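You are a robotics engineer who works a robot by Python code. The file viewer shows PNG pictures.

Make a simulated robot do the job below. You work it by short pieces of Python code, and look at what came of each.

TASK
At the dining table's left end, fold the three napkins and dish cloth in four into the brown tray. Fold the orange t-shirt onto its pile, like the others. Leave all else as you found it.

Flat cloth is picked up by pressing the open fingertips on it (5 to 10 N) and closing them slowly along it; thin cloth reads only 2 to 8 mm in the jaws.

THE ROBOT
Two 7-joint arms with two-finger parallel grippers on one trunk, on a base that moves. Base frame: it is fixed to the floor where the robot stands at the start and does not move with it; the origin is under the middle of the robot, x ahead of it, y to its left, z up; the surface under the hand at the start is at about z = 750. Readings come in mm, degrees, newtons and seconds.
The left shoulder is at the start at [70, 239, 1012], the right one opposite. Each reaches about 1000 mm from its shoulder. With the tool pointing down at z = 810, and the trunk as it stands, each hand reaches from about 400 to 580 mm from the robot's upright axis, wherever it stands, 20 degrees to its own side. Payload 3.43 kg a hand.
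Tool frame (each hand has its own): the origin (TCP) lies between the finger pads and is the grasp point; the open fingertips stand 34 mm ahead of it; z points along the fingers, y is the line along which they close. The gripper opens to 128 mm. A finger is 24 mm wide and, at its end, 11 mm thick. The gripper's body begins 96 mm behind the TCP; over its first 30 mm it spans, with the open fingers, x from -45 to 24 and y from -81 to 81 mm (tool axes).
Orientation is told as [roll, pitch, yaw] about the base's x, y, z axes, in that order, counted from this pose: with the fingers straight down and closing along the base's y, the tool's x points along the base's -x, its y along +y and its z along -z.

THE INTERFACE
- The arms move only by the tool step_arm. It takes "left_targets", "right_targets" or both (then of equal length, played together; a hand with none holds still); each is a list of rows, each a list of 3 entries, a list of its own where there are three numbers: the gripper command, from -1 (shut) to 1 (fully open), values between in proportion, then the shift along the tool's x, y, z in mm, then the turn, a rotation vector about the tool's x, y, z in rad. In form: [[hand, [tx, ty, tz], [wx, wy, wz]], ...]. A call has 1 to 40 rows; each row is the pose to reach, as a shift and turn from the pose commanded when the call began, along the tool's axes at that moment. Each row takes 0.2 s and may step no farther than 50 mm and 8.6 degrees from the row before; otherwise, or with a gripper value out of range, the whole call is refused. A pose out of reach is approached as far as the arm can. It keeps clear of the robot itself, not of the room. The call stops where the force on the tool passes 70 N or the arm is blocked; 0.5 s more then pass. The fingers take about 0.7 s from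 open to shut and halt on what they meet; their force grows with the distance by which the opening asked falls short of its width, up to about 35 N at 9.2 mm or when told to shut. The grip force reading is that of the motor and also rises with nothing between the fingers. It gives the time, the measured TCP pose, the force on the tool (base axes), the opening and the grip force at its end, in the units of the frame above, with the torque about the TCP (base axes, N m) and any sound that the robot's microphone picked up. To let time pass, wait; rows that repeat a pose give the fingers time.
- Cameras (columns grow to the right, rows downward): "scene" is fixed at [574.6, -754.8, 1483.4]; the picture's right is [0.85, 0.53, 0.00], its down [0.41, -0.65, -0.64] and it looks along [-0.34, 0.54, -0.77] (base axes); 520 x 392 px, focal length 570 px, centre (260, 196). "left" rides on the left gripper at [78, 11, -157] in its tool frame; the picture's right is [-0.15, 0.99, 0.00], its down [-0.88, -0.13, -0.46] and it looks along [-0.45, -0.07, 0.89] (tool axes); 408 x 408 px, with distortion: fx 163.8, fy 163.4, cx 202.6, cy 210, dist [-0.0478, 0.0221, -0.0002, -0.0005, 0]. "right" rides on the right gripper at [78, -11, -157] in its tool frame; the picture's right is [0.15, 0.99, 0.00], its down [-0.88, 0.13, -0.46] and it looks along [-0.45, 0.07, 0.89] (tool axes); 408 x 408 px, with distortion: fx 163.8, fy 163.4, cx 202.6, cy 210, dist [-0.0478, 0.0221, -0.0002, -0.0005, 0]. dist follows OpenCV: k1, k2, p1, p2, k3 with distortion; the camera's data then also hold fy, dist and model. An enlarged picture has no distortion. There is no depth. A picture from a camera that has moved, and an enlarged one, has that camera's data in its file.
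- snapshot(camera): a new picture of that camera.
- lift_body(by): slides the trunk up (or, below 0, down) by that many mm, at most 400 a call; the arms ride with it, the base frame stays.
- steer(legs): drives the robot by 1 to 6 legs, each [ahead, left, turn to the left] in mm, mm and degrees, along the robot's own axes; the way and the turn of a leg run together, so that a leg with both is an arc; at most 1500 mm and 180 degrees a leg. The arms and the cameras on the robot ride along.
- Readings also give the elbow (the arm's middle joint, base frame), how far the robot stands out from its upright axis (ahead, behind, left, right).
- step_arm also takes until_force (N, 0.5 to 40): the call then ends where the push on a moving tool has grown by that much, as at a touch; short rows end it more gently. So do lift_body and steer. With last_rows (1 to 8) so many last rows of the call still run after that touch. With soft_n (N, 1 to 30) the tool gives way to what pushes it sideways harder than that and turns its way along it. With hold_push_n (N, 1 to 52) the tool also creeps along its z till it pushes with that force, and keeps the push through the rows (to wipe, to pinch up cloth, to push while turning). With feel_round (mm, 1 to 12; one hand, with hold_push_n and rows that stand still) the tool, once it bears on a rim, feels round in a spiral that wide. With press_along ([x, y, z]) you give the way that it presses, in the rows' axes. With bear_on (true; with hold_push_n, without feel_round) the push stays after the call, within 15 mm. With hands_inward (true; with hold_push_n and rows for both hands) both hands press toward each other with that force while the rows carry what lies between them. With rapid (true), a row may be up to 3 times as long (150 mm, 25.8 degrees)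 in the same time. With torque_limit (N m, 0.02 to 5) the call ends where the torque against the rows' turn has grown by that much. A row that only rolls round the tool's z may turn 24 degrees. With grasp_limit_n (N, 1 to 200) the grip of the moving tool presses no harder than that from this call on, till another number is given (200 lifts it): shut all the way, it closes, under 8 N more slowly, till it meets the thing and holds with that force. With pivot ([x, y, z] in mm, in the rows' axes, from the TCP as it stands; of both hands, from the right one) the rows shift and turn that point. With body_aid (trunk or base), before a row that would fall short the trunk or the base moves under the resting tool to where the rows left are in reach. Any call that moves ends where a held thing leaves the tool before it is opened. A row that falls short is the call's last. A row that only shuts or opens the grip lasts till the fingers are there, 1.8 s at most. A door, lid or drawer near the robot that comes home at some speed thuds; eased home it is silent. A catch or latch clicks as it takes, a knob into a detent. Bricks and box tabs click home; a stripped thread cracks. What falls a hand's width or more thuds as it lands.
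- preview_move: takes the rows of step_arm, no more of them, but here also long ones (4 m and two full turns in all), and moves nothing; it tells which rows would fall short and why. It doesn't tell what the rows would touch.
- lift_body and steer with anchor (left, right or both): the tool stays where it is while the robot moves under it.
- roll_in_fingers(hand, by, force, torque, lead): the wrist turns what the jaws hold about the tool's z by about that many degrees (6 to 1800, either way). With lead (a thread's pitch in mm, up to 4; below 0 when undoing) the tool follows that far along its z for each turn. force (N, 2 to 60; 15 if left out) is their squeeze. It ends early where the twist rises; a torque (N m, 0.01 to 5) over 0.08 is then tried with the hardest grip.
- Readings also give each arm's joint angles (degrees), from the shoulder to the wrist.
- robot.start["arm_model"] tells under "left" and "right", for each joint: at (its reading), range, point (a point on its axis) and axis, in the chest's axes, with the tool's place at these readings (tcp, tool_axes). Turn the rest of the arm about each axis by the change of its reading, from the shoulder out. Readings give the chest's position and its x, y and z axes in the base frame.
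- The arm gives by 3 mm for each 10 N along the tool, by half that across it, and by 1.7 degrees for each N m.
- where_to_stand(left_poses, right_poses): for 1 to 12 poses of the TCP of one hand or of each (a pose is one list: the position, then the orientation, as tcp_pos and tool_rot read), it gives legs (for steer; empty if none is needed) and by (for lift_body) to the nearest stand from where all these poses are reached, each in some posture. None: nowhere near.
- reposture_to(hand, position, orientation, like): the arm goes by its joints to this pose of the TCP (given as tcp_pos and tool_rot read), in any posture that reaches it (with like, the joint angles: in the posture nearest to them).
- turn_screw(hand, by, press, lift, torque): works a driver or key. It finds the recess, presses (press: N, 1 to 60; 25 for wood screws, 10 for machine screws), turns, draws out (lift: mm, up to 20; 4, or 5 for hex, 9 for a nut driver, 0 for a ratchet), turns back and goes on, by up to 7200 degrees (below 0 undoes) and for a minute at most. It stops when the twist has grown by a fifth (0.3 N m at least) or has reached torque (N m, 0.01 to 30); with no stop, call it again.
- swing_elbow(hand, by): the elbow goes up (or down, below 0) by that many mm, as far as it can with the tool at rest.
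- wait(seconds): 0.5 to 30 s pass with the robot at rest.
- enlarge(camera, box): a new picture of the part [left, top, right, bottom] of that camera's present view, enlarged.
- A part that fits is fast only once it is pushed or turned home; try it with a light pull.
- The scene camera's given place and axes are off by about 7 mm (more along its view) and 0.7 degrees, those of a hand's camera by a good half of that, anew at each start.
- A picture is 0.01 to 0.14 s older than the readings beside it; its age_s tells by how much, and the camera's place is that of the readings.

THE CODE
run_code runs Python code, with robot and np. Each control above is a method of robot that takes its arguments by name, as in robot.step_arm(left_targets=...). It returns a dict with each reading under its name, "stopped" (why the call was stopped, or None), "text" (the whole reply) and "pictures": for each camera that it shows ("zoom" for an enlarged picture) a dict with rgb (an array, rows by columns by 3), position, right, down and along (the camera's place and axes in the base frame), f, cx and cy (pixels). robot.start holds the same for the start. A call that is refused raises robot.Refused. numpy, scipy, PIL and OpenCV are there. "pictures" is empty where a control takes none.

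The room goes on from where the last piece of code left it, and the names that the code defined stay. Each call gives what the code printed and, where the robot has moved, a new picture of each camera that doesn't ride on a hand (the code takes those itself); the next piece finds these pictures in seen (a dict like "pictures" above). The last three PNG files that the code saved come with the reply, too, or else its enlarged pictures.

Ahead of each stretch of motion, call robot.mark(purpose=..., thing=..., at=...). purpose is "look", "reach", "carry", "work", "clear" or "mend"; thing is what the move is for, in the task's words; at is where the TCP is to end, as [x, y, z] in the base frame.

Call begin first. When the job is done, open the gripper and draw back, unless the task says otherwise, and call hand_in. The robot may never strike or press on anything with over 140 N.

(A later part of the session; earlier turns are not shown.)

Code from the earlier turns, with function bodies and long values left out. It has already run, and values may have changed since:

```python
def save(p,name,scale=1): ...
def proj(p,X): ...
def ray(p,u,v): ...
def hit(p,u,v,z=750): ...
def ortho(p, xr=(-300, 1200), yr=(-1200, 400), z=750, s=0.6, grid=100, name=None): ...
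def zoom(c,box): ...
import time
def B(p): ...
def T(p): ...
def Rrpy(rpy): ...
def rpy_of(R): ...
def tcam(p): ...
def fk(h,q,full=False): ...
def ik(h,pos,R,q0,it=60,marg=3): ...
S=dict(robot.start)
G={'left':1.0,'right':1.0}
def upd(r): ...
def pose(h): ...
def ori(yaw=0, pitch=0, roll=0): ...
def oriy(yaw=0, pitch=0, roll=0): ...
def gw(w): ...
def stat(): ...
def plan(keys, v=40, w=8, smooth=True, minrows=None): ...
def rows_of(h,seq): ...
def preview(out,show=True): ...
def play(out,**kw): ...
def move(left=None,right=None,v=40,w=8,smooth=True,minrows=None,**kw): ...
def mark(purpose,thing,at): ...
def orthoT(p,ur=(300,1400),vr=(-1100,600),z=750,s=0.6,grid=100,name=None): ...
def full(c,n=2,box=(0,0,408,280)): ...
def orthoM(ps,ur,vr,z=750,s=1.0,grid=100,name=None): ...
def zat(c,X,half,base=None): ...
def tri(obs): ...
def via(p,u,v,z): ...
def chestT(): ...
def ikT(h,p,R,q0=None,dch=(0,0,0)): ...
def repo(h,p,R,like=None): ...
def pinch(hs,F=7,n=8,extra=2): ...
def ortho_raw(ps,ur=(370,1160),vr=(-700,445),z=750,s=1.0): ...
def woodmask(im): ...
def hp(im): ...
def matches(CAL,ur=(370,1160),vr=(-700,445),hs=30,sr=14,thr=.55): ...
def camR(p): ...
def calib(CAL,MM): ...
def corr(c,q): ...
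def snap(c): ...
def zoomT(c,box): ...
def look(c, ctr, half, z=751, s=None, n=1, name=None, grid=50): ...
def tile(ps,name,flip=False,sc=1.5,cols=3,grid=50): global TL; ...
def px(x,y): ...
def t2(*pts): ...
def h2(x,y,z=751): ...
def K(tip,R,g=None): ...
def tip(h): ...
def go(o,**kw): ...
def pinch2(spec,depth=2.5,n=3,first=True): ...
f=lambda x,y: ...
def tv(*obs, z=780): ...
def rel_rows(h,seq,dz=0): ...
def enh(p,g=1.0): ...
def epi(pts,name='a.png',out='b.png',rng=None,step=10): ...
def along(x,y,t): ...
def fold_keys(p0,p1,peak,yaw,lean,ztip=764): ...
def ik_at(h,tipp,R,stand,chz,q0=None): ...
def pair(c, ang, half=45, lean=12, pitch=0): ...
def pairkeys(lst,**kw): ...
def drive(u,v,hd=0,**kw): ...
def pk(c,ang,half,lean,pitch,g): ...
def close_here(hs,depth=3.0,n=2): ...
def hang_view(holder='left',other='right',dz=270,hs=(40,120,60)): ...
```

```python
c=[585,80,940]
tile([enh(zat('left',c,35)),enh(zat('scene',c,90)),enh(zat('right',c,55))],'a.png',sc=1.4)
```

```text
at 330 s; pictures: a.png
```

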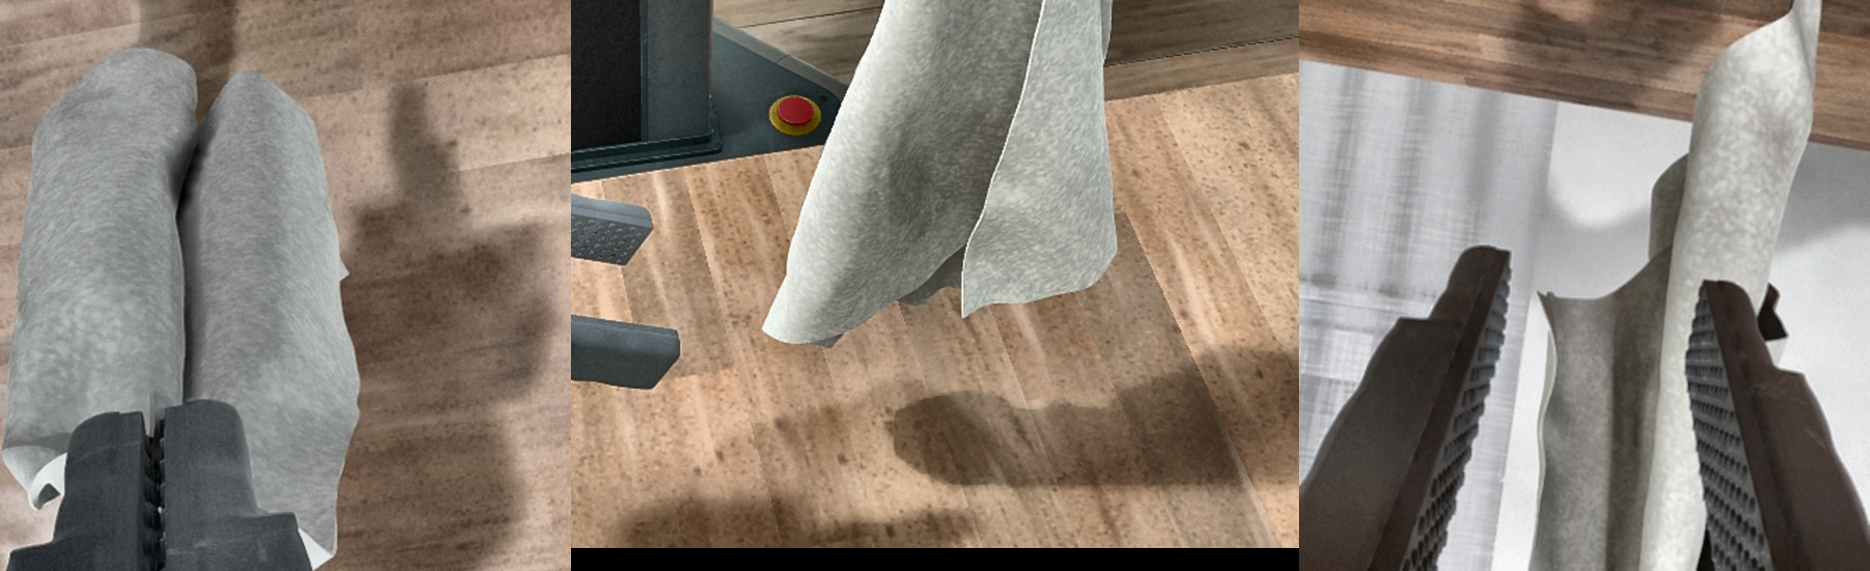

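```python
print('corner',t2((963,318),(1538,291),(348,272)),t2((963,318),(1538,291)))
epi([(1000,303),(1050,298),(1100,283),(968,240)],rng=(640,720),step=10)
for q in[(1000,303),(1050,298),(968,240)]:print(along(*q,670),along(*q,690))
```

```text
corner (array([604.5,  84.7, 942. ]), [1.3, 2.0, 1.5]) (array([603.8,  83.9, 942. ]), [1.5, 1.5])
[594.7 102.7 931.3] [584.4 108.4 915.1]
[598.5 120.3 935.5] [588.3 126.5 919.4]
[572.5  95.1 943.4] [561.5 100.6 927.6]
at 330 s; pictures: b.png
```

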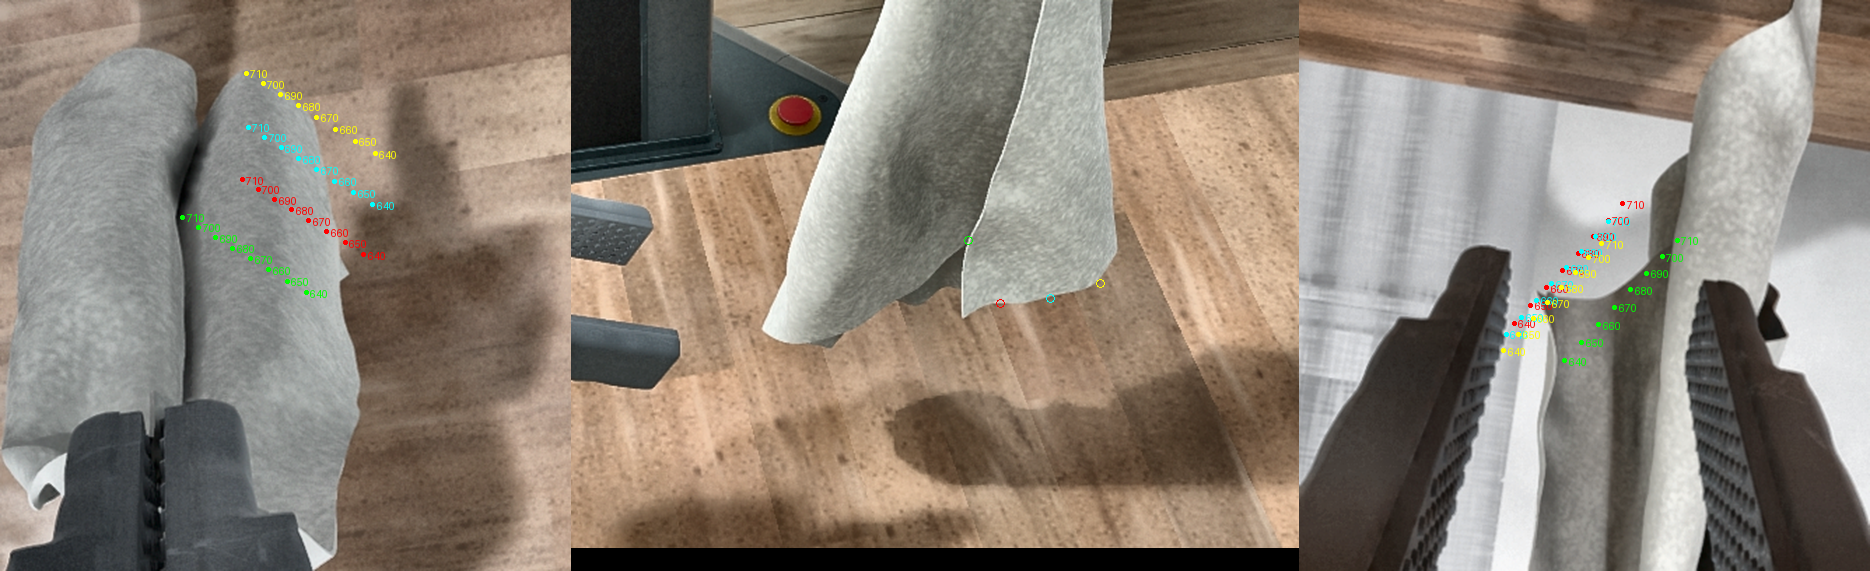

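```python
Rg=oriy(90,76);tg=np.array([600,108,953.])
mark('reach','white napkin',tg-34*Rg[:,2])
go(plan({'right':[K(tg-Rg[:,2]*60,Rg,gw(34)),K(tg,Rg,gw(32))]},v=[25,18]))
go(plan({'right':[(None,None,-1)]}));stat()
c=[600,95,950]
tile([enh(zat('scene',c,70)),enh(zat('right',c,45))],'a.png',sc=1.2)
```

```text
left tcp [ 546.  126. 1249.] tip [ 546.  126. 1215.] rpy [ -0.   0. -90.] w 1.8 gf 34.9 F [ 0.3  0.2 -0.6] q [106, 31, -81, 109, 109, -102, -8] elb [ 461.  445. 1409.]
right tcp [600.  75. 961.] tip [601. 108. 953.] rpy [  1. -76.  89.] w 1.8 gf 34.4 F [-2.1 -1.6 -1.9] q [49, 30, -71, 92, 124, -35, -74] elb [ 384. -416. 1056.]
robot [16. 18.] -0.9 chest z 1300.0 t 333.1 stopped None
at 333 s; pictures: scene, a.png
```

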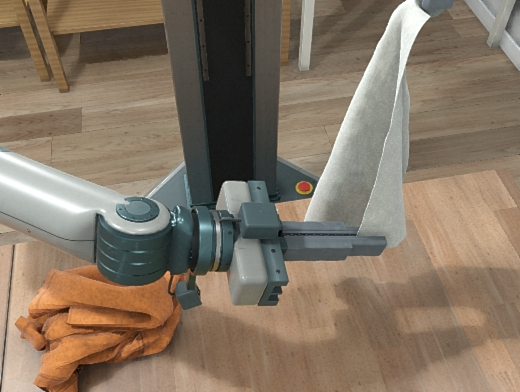

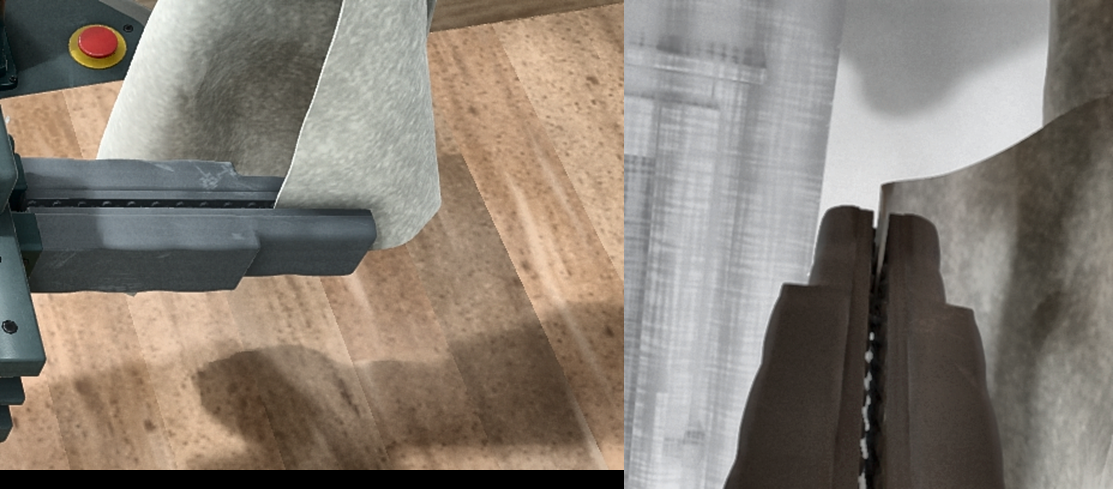

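```python
mark('work','white napkin',[460,-55,1120])
def dists(o): print([round(np.linalg.norm((a[0]+34*a[1][:,2])-(b[0]+34*b[1][:,2]))) for a,b in zip(o['left'],o['right'])])
o=plan({'left':[K([525,165,1180],ori(-90)),K([490,208,1120],ori(-90)),K([460,225,1075],ori(-90))],
        'right':[K([555,35,965],oriy(90,52)),K([500,-28,1015],oriy(90,24)),K([460,-55,1085],ori(90))]},v=28,w=7);dists(o)
go(o);stat();time.sleep(2.5)
```

```text
[264, 260, 256, 253, 252, 252, 255, 258, 262, 267, 274, 280]
left tcp [ 460.  224. 1109.] tip [ 460.  224. 1075.] rpy [ -0.   0. -90.] w 1.8 gf 35.1 F [-0.5  0.3 -0.1] q [94, 50, -86, 134, 97, -93, -4] elb [ 397.  556. 1324.]
right tcp [ 460.  -56. 1118.] tip [ 460.  -56. 1085.] rpy [-0.  0. 90.] w 1.8 gf 35.2 F [-0.6 -0.9 -0.7] q [109, 26, -102, 127, 101, -78, 8] elb [ 465. -388. 1423.]
robot [16. 18.] -0.9 chest z 1299.9 t 336.9 stopped None
at 337 s; pictures: scene
```

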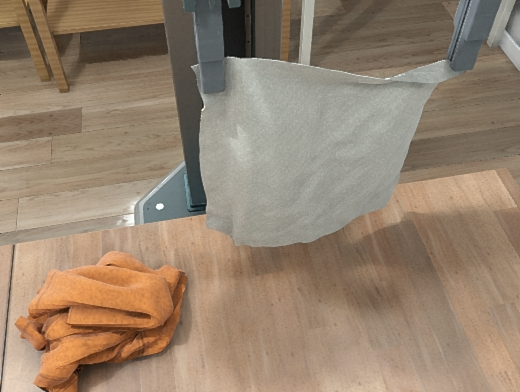

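```python
def flat_view(sc=1.4):
    a=tip('left');b=tip('right');m=(a+b)/2
    tile([enh(zat('left',a-[0,0,200],45)),enh(zat('scene',m-[0,0,130],160),.6),enh(zat('right',b-[0,0,200],45))],'a.png',sc=sc)
flat_view()
```

```text
at 339 s; pictures: a.png
```

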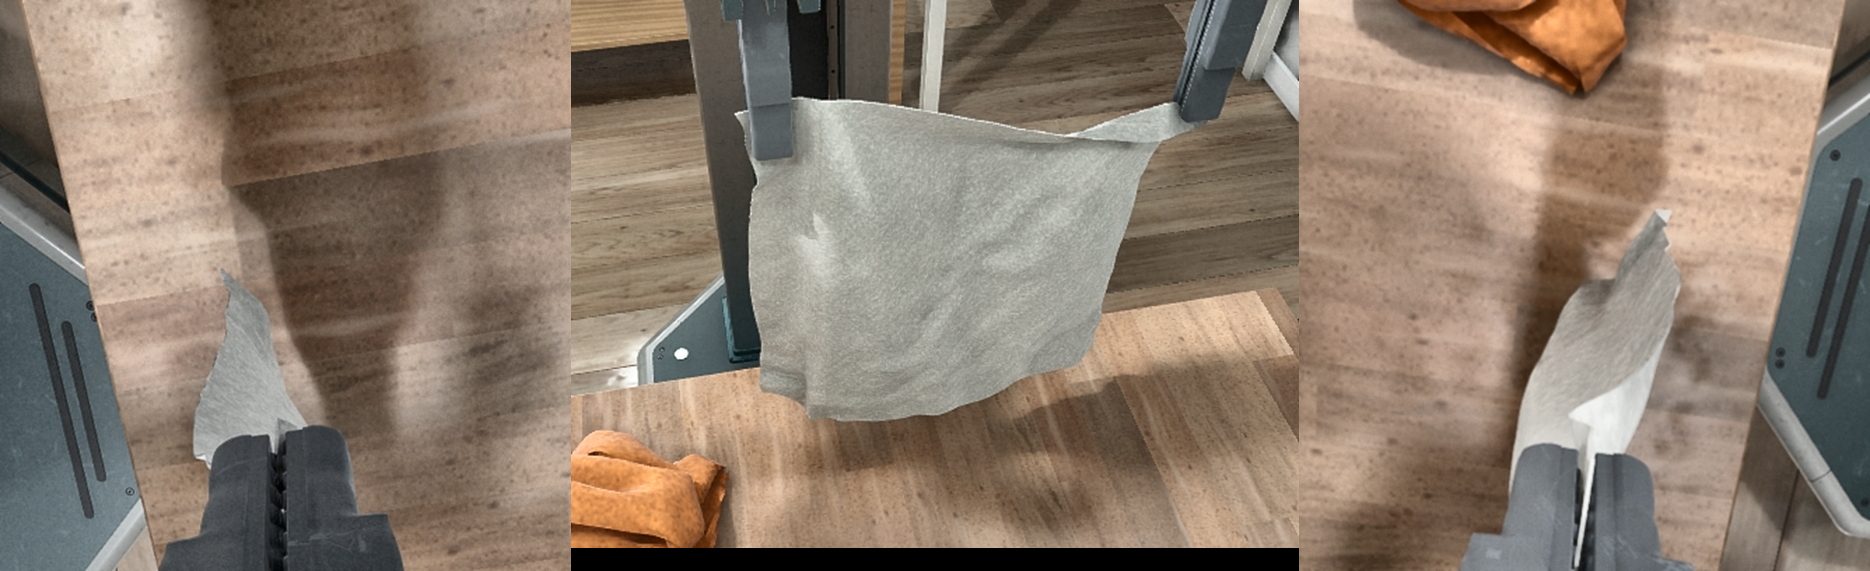

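```python
print('BR',t2((760,390),(1668,212)),t2((760,390),(1655,213)),'BL',t2((1080,366),(222,270)))
a=tip('left')
tile([enh(zat('scene',a-[0,40,10],48)),enh(zat('left',a-[0,0,10],35))],'a.png',sc=1.8)
```

```text
BR (array([429.3, -78.1, 798.5]), [1.1, 1.1]) (array([435.4, -78. , 806.7]), [1.3, 1.3]) BL (array([428.5, 215.1, 763.8]), [0.3, 0.3])
at 339 s; pictures: a.png
```

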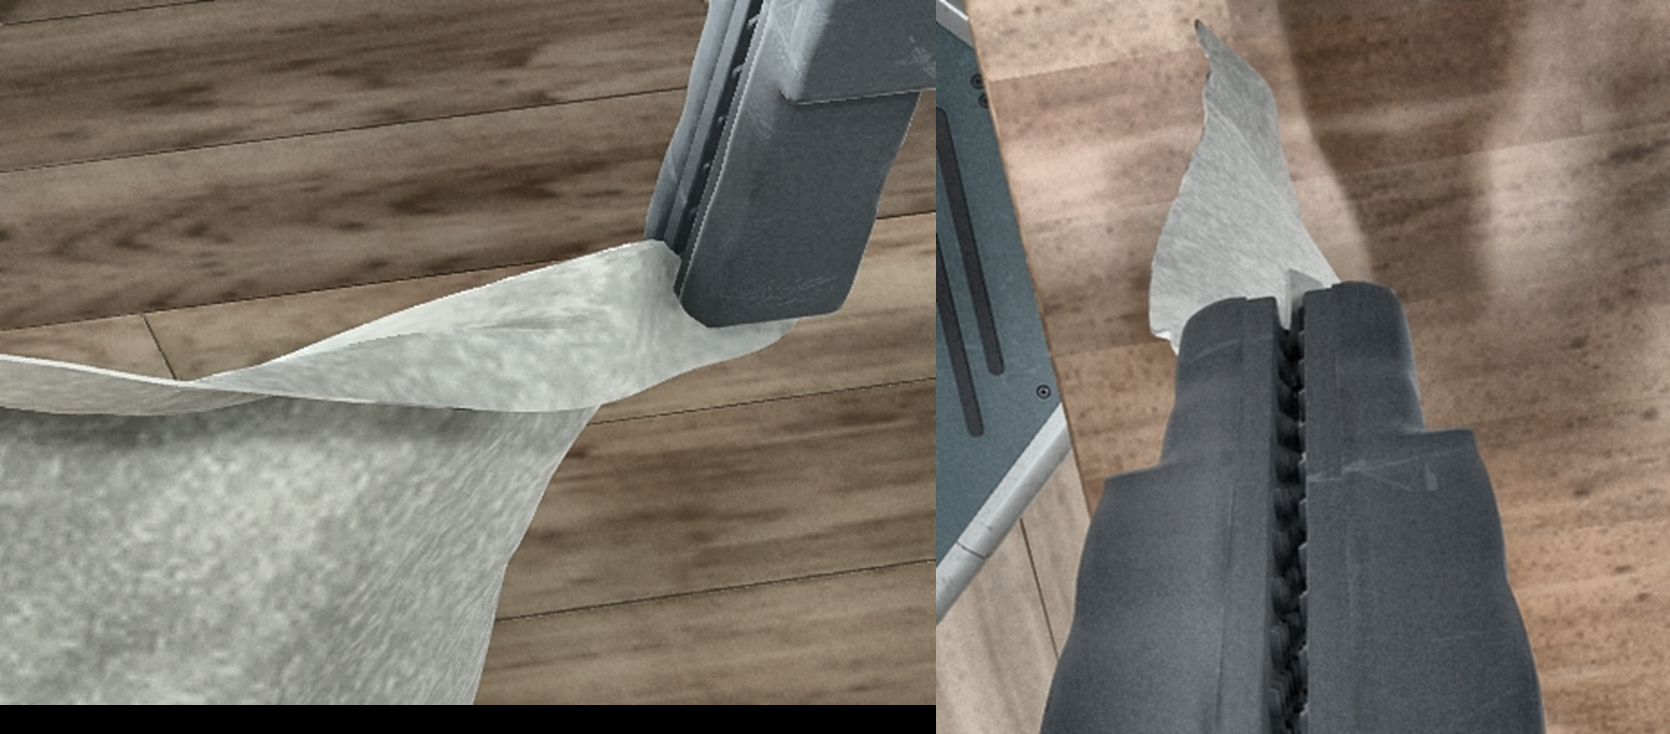

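```python
def lay_forward(vl,vr,Ll,Lr,uend=712):
    # Ll, Lr: free lengths under the left and right fingertips; uend: where the tip with the longer length ends
    Lm=max(Ll,Lr);top=750+Lm+18
    pr=[(385,top,-8),(335,top-12,-18),(335,top-70,-20),(400,top-85,-12),(510,top-135,0),(uend-95,862,0),(uend-24,792,0),(uend,770,0)]
    tg=[(0,1),(0,1),(0,1),(.2,.98),(.55,.83),(.75,.66),(.96,.25),(1,0)]
    def ks(vv,L,yaw): return [K([u-(Lm-L)*a,vv,z-(Lm-L)*b],ori(yaw,p)) for (u,z,p),(a,b) in zip(pr,tg)]
    return plan({'left':ks(vl,Ll,-90),'right':ks(vr,Lr,90)},v=[22,18,20,22,28,28,24,12])
mark('work','white napkin',[712,228,804])
go(lay_forward(228,-55,311,287));stat()
def laid_view():
    im,ps=look('scene',(560,85),200,n=2)
    l2=zat('left',tip('left')-[25,10,5],60);r2=zat('right',tip('right')-[25,-10,5],60)
    tile([enh({'rgb':np.array(im)},.5),enh(l2),enh(r2)],'a.png',sc=1)
laid_view()
```

```text
left tcp [712. 227. 804.] tip [712. 227. 770.] rpy [  0.  -0. -90.] w 1.8 gf 35.3 F [-0.6  0.2 -0.3] q [70, 29, -94, 70, 77, -70, -45] elb [ 460.  427. 1162.]
right tcp [688. -55. 804.] tip [688. -55. 770.] rpy [ 0. -0. 90.] w 1.8 gf 35.1 F [-0.7 -0.2 -0.3] q [78, 12, -112, 69, 87, -62, -32] elb [ 499. -292. 1200.]
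robot [16. 18.] -0.9 chest z 1300.6 t 345.5 stopped None
at 346 s; pictures: scene, a.png
```

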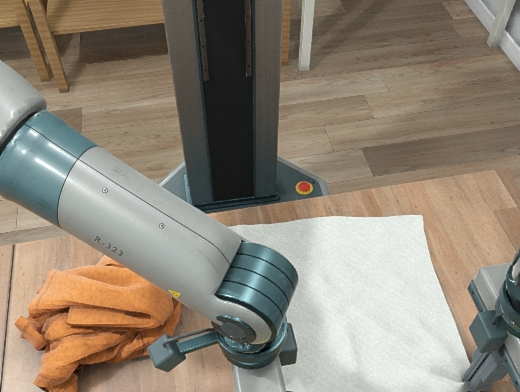

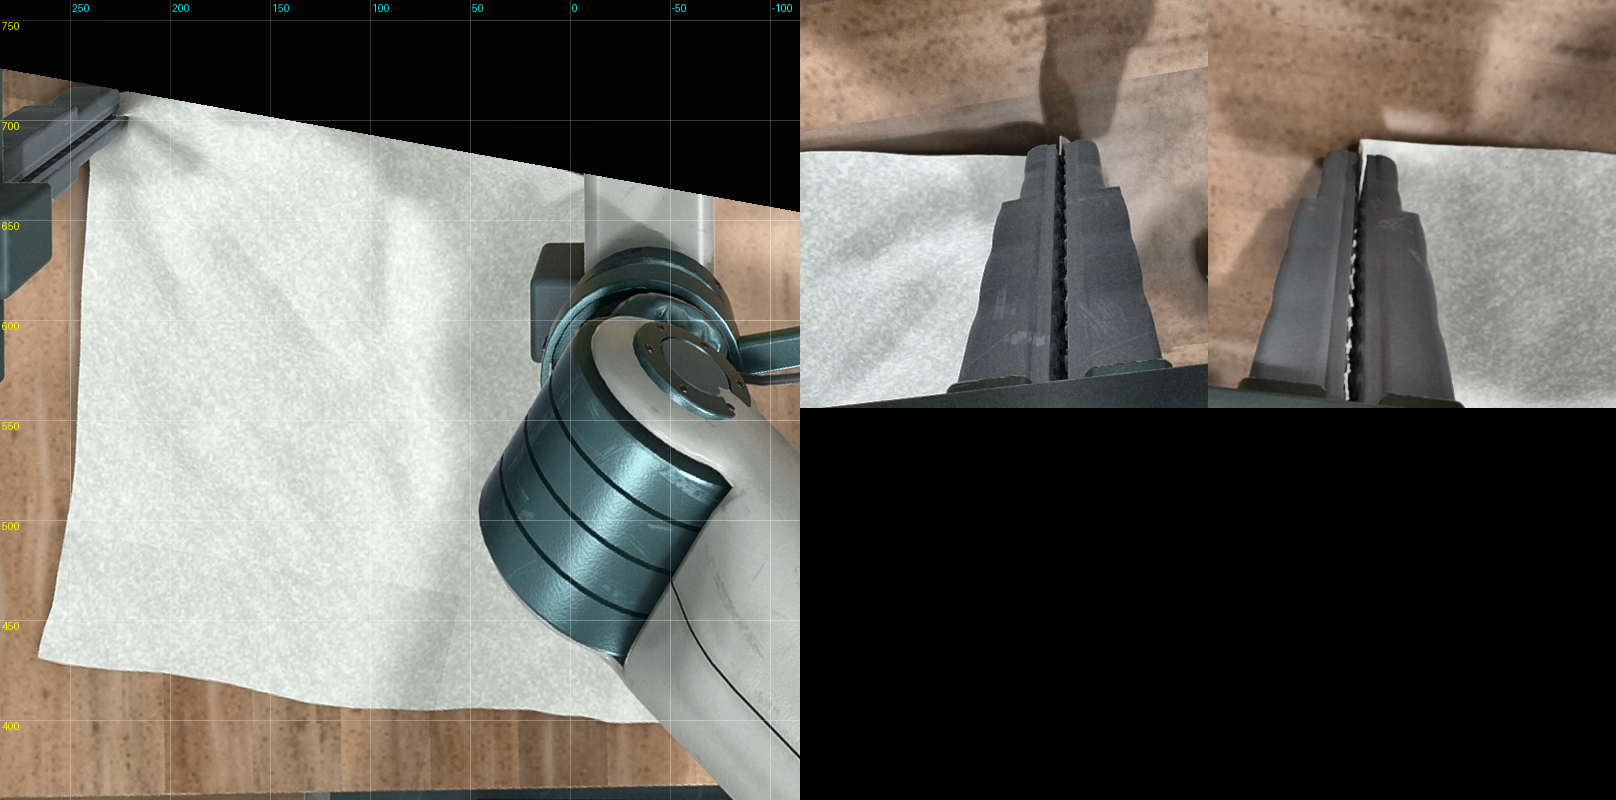

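```python
im,ps=look('right',(480,-20),120,n=2);im2,ps=look('left',(480,200),120,n=2);tile([im2,im],'a.png',sc=.8)
```

```text
at 346 s; pictures: a.png
```

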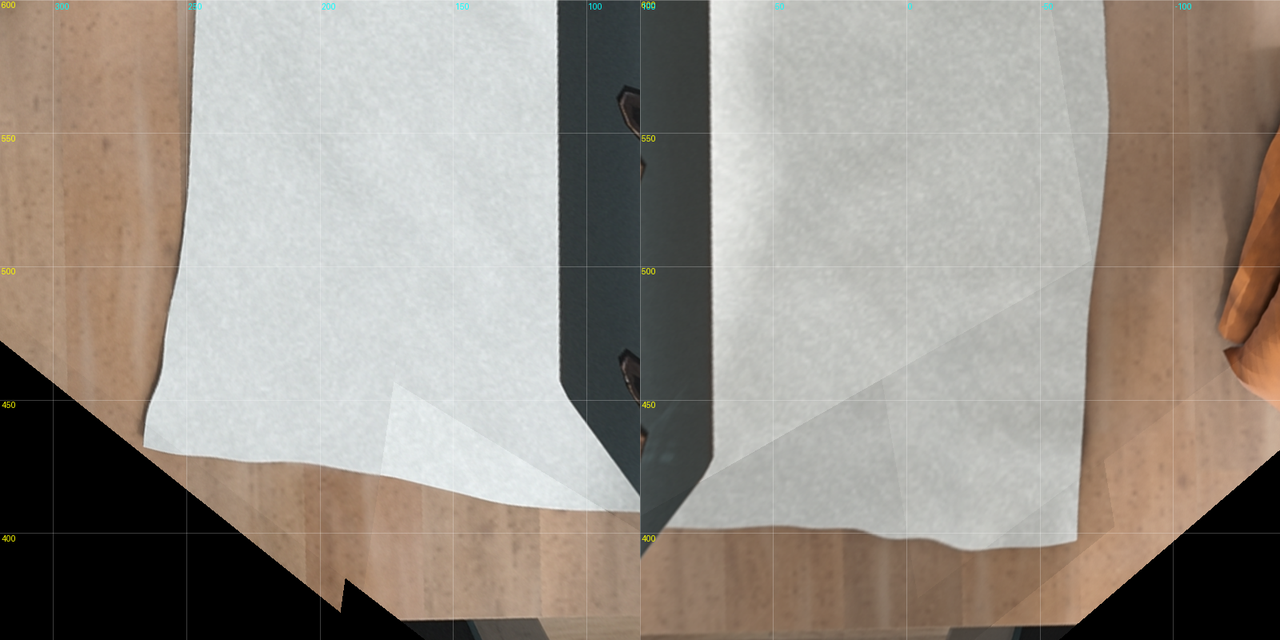

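```python
def release_back(wide=30,stroke=52):
    ks={}
    for h,yaw,sg in(('left',-90,1),('right',90,-1)):
        t=tip(h)
        ks[h]=[K([t[0],t[1],763],ori(yaw,22),gw(wide)),K([t[0]-18,t[1]+sg*2,757],ori(yaw,8),gw(34)),K([t[0]-stroke,t[1]+sg*6,756],ori(yaw,0),gw(34)),K([t[0]-stroke+15,t[1]+sg*8,835],ori(yaw,0),gw(50))]
    go(plan(ks,v=[10,10,14,30],minrows=[2,1,1,1]))
mark('work','white napkin',[438,248,795])
o=plan({'left':fold_keys(tip('left')[:2],[452,248],872,-90,28),'right':fold_keys(tip('right')[:2],[440,-38],862,90,28)},v=[18,22,22,22,20,12]);dists(o)
go(o);stat()
im,ps=look('scene',(500,100),190,n=2)
l2=zat('left',tip('left'),55);r2=zat('right',tip('right'),55)
tile([enh({'rgb':np.array(im)},.5),enh(l2),enh(r2)],'a.png',sc=1)
```

```text
[283, 283, 283, 283, 284, 284, 284, 284, 285, 285, 285, 285, 285, 286, 286, 286, 286, 286, 286, 286]
left tcp [436. 249. 794.] tip [452. 249. 764.] rpy [ 28.   0. -90.] w 1.8 gf 34.9 F [ 0.6  0.3 -0.5] q [52, 52, -108, 133, 10, -79, 9] elb [ 318.  568. 1114.]
right tcp [424. -37. 794.] tip [440. -37. 764.] rpy [-28.  -0.  90.] w 1.8 gf 34.8 F [-0.1 -1.7 -0.5] q [70, 13, -129, 126, 24, -88, 41] elb [ 477. -299. 1139.]
robot [16. 18.] -0.9 chest z 1300.4 t 350.0 stopped None
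at 350 s; pictures: scene, a.png
```

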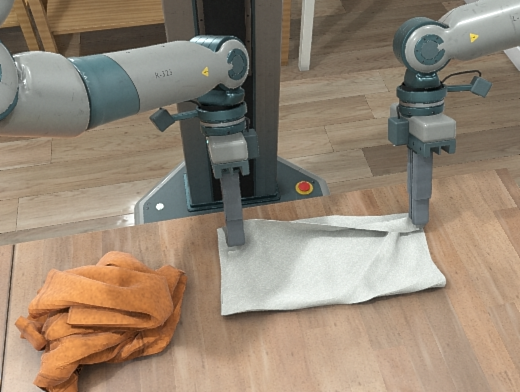

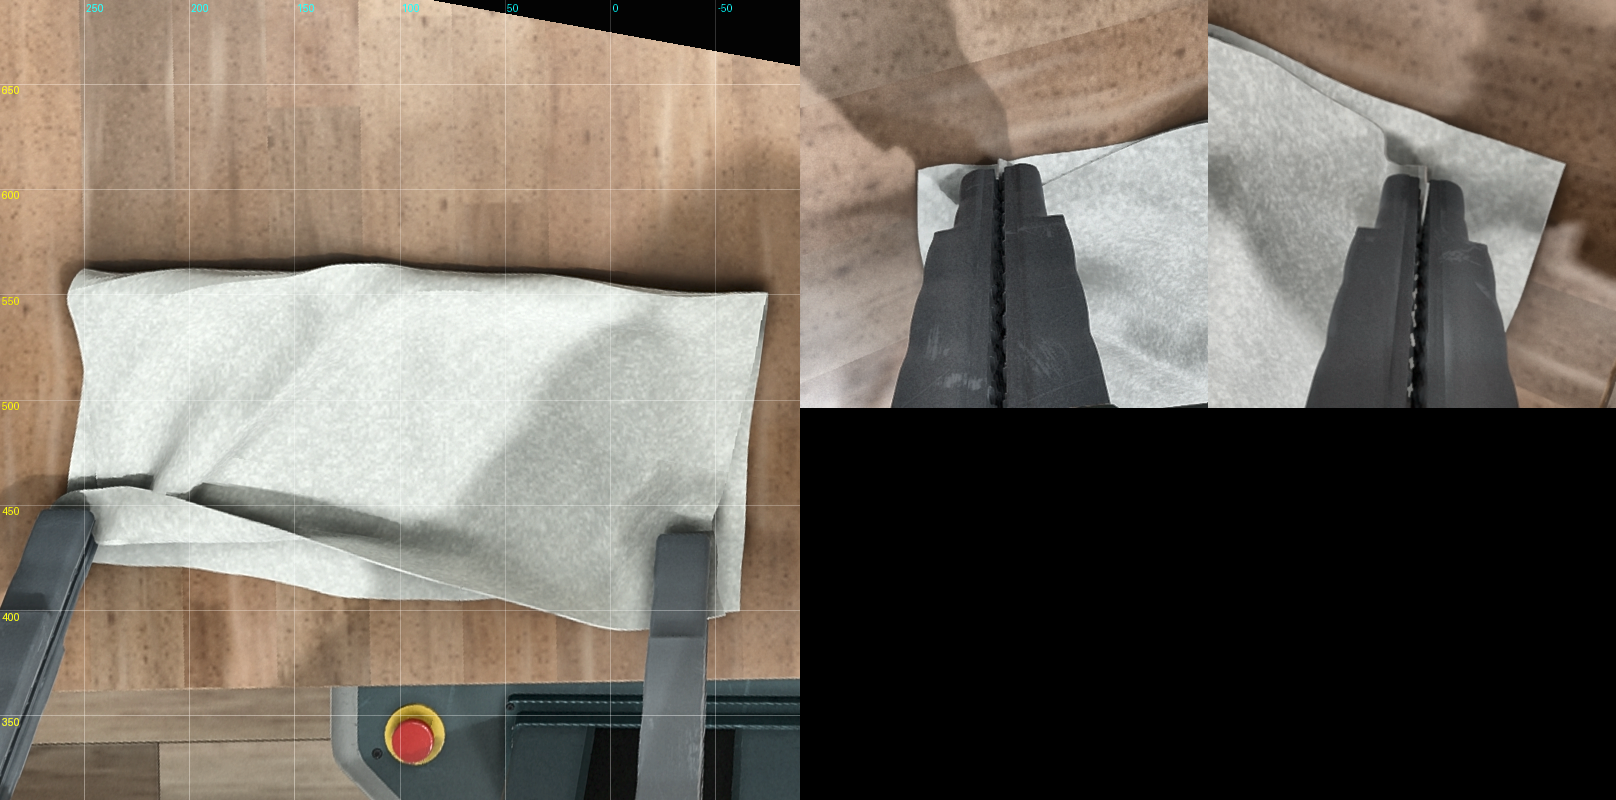

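```python
mark('clear','white napkin',[410,250,870])
go(plan({'left':[K([456,245,767],ori(-90,10),gw(48)),K([452,243,757.5],ori(-90,0),gw(48)),K([430,246,756.5],ori(-90,0),gw(44)),K([392,252,756],ori(-90,0),gw(40)),K([405,255,835],ori(-90,0),gw(50))],
         'right':[K([440,-38,764],ori(90,20),gw(30)),K([434,-39,759],ori(90,10),gw(32)),K([412,-42,756.5],ori(90,2),gw(34)),K([375,-46,756],ori(90,0),gw(34)),K([400,-55,835],ori(90,0),gw(50))]},v=[10,10,10,14,30],minrows=[3,1,1,1,1]));stat()
def strip_view(c=(480,95)):
    im,ps=look('scene',c,190,n=2)
    l2=zat('left',[c[0]-20,c[1]+120,755],70);r2=zat('right',[c[0]-20,c[1]-110,755],70)
    tile([enh({'rgb':np.array(im)},.5),enh(l2),enh(r2)],'a.png',sc=1)
strip_view()
```

```text
left tcp [405. 255. 869.] tip [405. 255. 835.] rpy [  0.  -0. -90.] w 49.8 gf 0.1 F [ 0.1  0.5 -0.8] q [68, 54, -102, 135, 58, -78, -4] elb [ 350.  579. 1189.]
right tcp [400. -55. 869.] tip [400. -55. 835.] rpy [-0.  0. 90.] w 50.4 gf 0.0 F [-0.7 -0.  -0.6] q [83, 20, -120, 128, 64, -70, 24] elb [ 492. -352. 1238.]
robot [16. 18.] -0.9 chest z 1300.8 t 353.9 stopped None
at 354 s; pictures: scene, a.png
```

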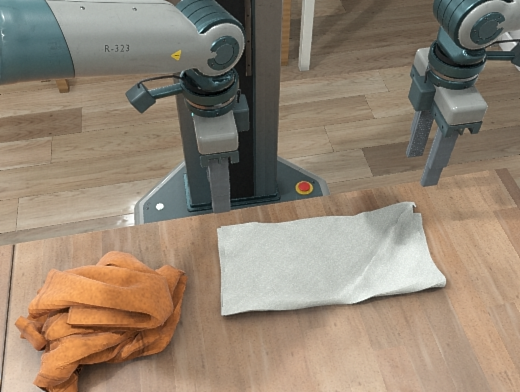

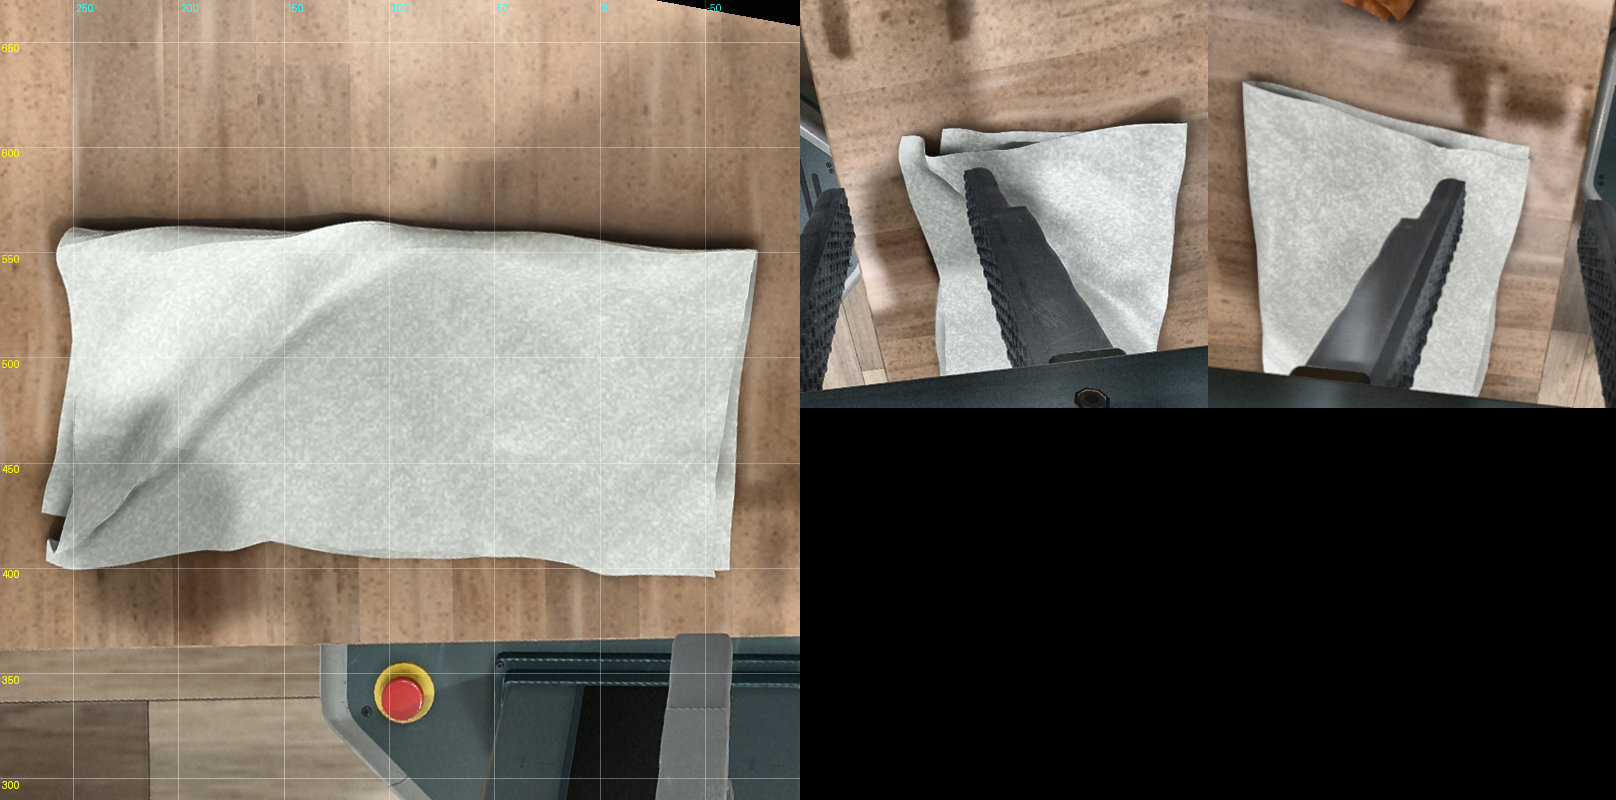

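```python
def mid_pinch(c,ang,half,lean=7,w=50,z=753.2):
    (pl,RL,_),(pr_,RR,_)=pair([c[0],c[1],780],ang,half,lean);tl=pl+34*RL[:,2];tr=pr_+34*RR[:,2]
    go(plan({'left':[K([tl[0]-8,tl[1]+70,825],oriy(ang-30,lean),gw(w)),K(tl,RL,gw(w))],'right':[K([tr[0],tr[1]-80,835],oriy(ang+150,lean),gw(w)),K(tr,RR,gw(w))]},v=30))
    pinch2({'left':(tl[0],tl[1],z,RL,w),'right':(tr[0],tr[1],z,RR,w)},n=3,depth=3);stat()
    tile([enh(zat('left',tip('left')+[-8,0,8],40)),enh(zat('right',tip('right')+[8,0,8],40))],'a.png',sc=1.4)
mark('reach','white napkin',[418,101,787])
mid_pinch((481,97),-4,59)
```

```text
left tcp [419. 101. 786.] tip [424. 101. 753.] rpy [-0. -7. -4.] w 10.2 gf 33.3 F [ 2.3 -0.3  7.5] q [47, 30, -90, 123, 39, -91, 88] elb [ 374.  440. 1035.]
right tcp [544.  94. 789.] tip [540.  95. 755.] rpy [ -1.  -7. 176.] w 1.8 gf 35.5 F [-2.4  1.4 11.3] q [78, -1, -118, 78, 91, -60, -97] elb [ 502. -195. 1195.]
robot [16. 18.] -0.9 chest z 1300.1 t 361.1 stopped None
at 361 s; pictures: scene, a.png
```

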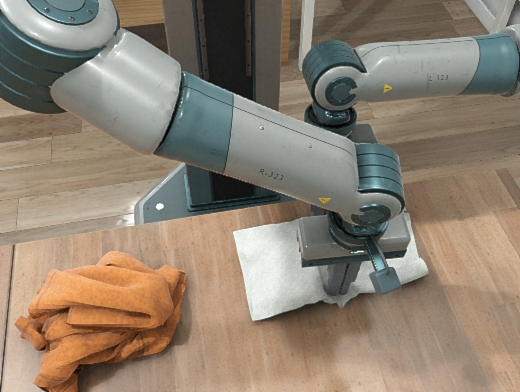

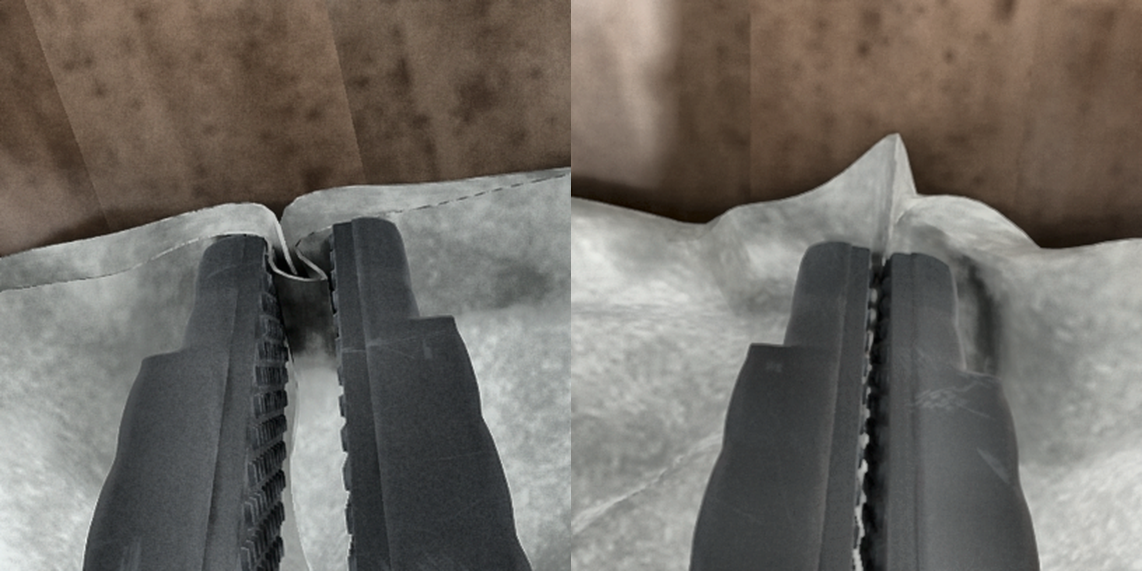

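```python
mark('mend','white napkin',[418,106,787])
p,R=pose('left');t=tip('left')
seq=[K([t[0],t[1],758],R,gw(20)),K([t[0]-2,t[1]+6,758],R,gw(20)),K([t[0]-2,t[1]+6,753.5],R,gw(20)),K([t[0]-2,t[1]+6,753.2],R,gw(12.5)),K([t[0]-2,t[1]+6,753.2],R,-1)]
r=upd(robot.step_arm(left_targets=rows_of('left',seq)));G['left']=-1;stat()
tile([enh(zat('left',tip('left')+[-8,0,8],34))],'a.png',sc=1.4)
```

```text
left tcp [417. 107. 786.] tip [421. 107. 752.] rpy [ 0. -8. -4.] w 3.6 gf 3.8 F [0.3 0.2 4.5] q [46, 31, -90, 123, 38, -91, 88] elb [ 371.  446. 1035.]
right tcp [544.  94. 789.] tip [540.  95. 755.] rpy [ -0.  -7. 176.] w 1.8 gf 35.2 F [-1.9  1.2 11. ] q [78, -1, -118, 78, 91, -60, -97] elb [ 503. -195. 1195.]
robot [16. 18.] -0.9 chest z 1300.1 t 367.6 stopped None
at 368 s; pictures: scene, a.png
```

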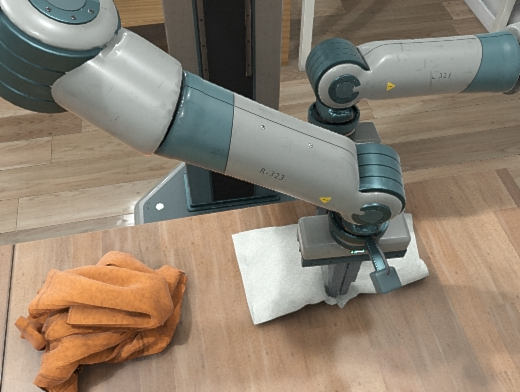

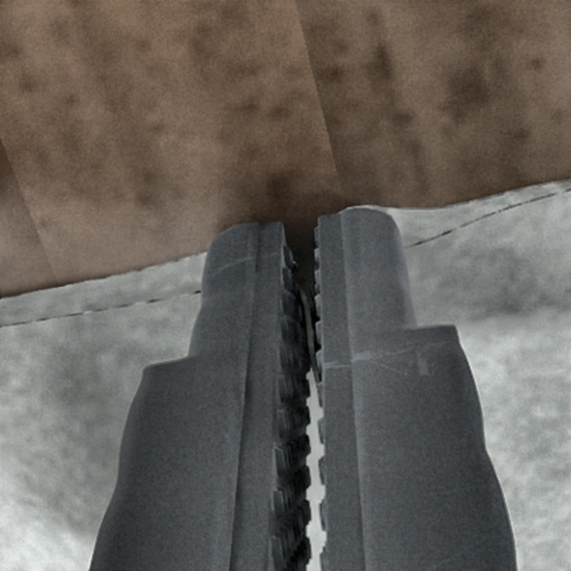

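```python
mark('work','white napkin',[560,165,1080])
go(plan(pairkeys([([481,101,778],-6),([490,101,865],-6),([512,101,940],-15),([540,101,1000],-52),([560,101,1050],-90)],half=59.5,lean=7),v=[12,22,22,22,22],w=7));stat();time.sleep(2)
def quarter_view():
    a=tip('left');b=tip('right')
    tile([enh(zat('left',a-[0,0,70],50)),enh(zat('scene',(a+b)/2-[0,0,70],100)),enh(zat('right',b-[0,0,70],50))],'a.png',sc=1.4)
quarter_view()
```

```text
left tcp [ 562.  165. 1081.] tip [ 562.  161. 1047.] rpy [ -0.  -7. -90.] w 2.4 gf 35.2 F [-0.2  0.3 -0.7] q [81, 40, -76, 116, 90, -94, -15] elb [ 439.  504. 1256.]
right tcp [ 560.   36. 1078.] tip [ 560.   40. 1045.] rpy [ 0. -7. 90.] w 1.8 gf 35.2 F [-0.8 -0.6 -1.2] q [110, 14, -113, 105, 106, -62, -6] elb [ 488. -304. 1432.]
robot [16. 18.] -0.9 chest z 1299.8 t 372.9 stopped None
at 373 s; pictures: scene, a.png
```

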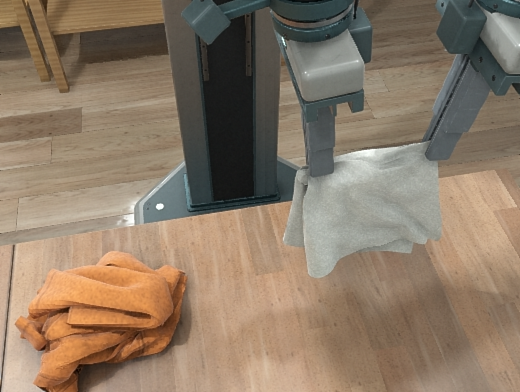

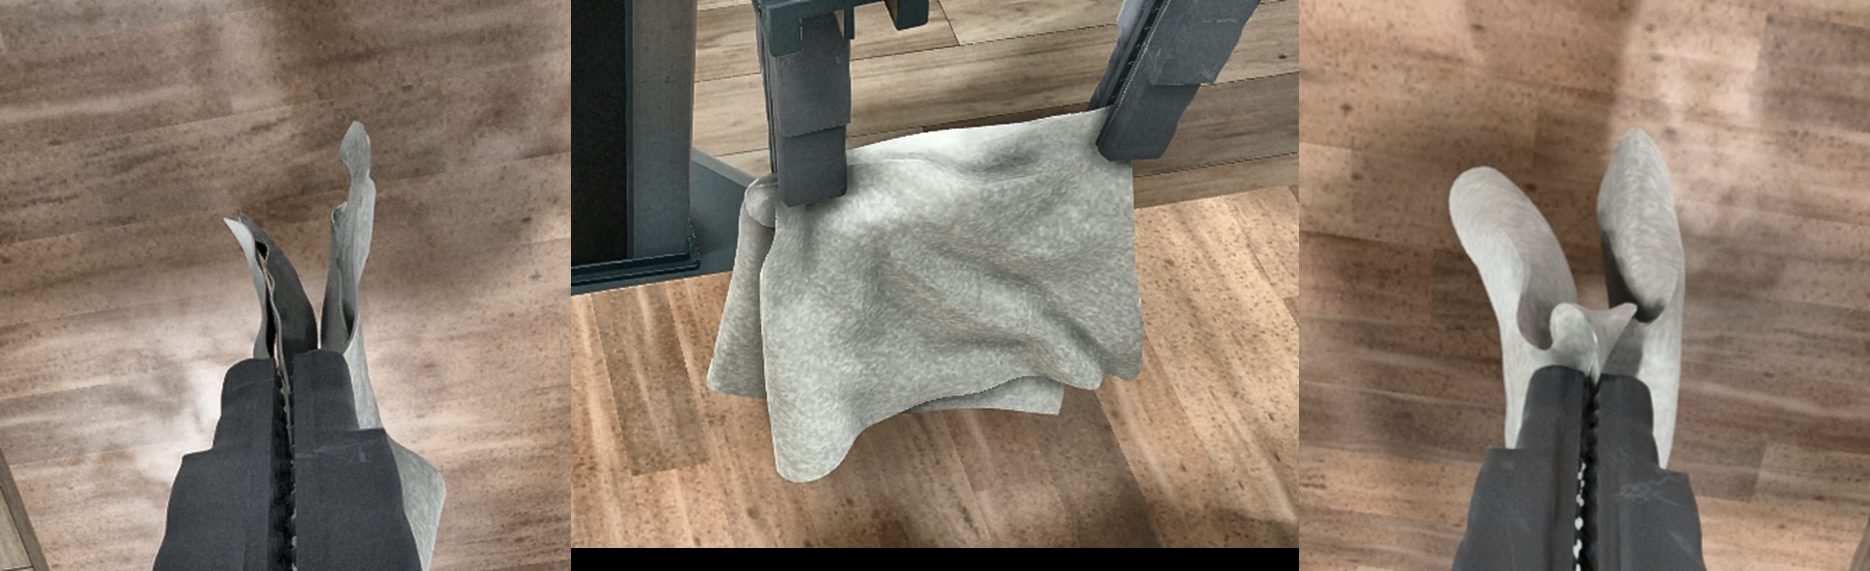

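```python
for s_ in[(1060,414),(1135,378),(1098,388)]:
    print(s_,[t2(s_,l_) for l_ in[(224,218),(240,213),(355,122),(335,207)]])
print(t2((795,480),(1478,168)),t2((710,388),(1635,130)))
```

```text
(1060, 414) [(array([552.7, 164. , 871.7]), [19.3, 19.3]), (array([556.8, 164.1, 873.6]), [16.5, 16.5]), (array([583.3, 175.1, 879.4]), [9.5, 9.5]), (array([582. , 160.2, 894.9]), [3.7, 3.7])]
(1135, 378) [(array([562.4, 181.4, 917. ]), [24.9, 24.9]), (array([565.8, 181.4, 918. ]), [22.4, 22.4]), (array([587.8, 190.9, 918.4]), [0.4, 0.4]), (array([587.1, 177.4, 933.3]), [11.1, 11.1])]
(1098, 388) [(array([557. , 173.5, 898.6]), [21.0, 21.0]), (array([560.7, 173.5, 900.1]), [18.4, 18.4]), (array([584.8, 183.5, 903.4]), [5.7, 5.7]), (array([583.8, 169.6, 918.1]), [6.5, 6.5])]
(array([601.2,  34.5, 899.8]), [2.5, 2.5]) (array([551.1,  10. , 905.3]), [0.2, 0.2])
at 373 s; pictures: none, as the robot has not moved
```

```python
def to_tray(half,lean,zfin,vc=330,ufin=1064):
    go(plan(pairkeys([([556,215,1090],-104)],half=half,lean=lean),v=22,w=5))
    upd(robot.lift_body(by=1178-S['chest position'][2]))
    drive(345,0,14);stat()
    go(plan(pairkeys([([822,vc,940],-90,0),([850,vc,908],-90,0),([915,vc,893],-90,0),([975,vc,863],-90,0),([1022,vc,zfin+47],-90,0),([ufin-10,vc,zfin+13],-90,2),([ufin,vc,zfin],-90,3)],half=half,lean=lean),v=[20,14,17,17,17,15,9]));stat()
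    tile([enh(zat('left',[1010,330,770],80)),enh(zat('right',[1010,330,770],80))],'a.png',sc=1.6)
mark('carry','white napkin',[1062,394,811])
to_tray(60,7,777)
```

```text
left tcp [ 811.  395. 1001.] tip [811. 391. 967.] rpy [ -0.  -7. -89.] w 2.4 gf 35.0 F [-0.5  1.  -0.4] q [84, 52, -73, 112, 96, -98, -43] elb [ 551.  630. 1161.]
right tcp [ 814.  267. 1002.] tip [814. 271. 969.] rpy [ 0. -7. 91.] w 1.8 gf 35.0 F [-1.  -0.5 -0.3] q [114, 0, -109, 96, 112, -63, 12] elb [ 849.  -86. 1342.]
robot [347.  -1.] 14.6 chest z 1178.9 t 381.7 stopped None
left tcp [1062.  394.  811.] tip [1064.  390.  777.] rpy [  3.  -7. -91.] w 2.4 gf 35.3 F [-0.4  0.1  0.2] q [75, 21, -78, 50, 81, -81, -78] elb [ 711.  466. 1081.]
right tcp [1061.  267.  811.] tip [1063.  271.  778.] rpy [-3. -7. 91.] w 1.8 gf 35.2 F [-0.7 -0.7  0.9] q [87, -7, -114, 42, 106, -64, -29] elb [ 861.  -34. 1144.]
robot [347.  -1.] 14.6 chest z 1178.7 t 388.3 stopped None
at 388 s; pictures: scene, a.png
```

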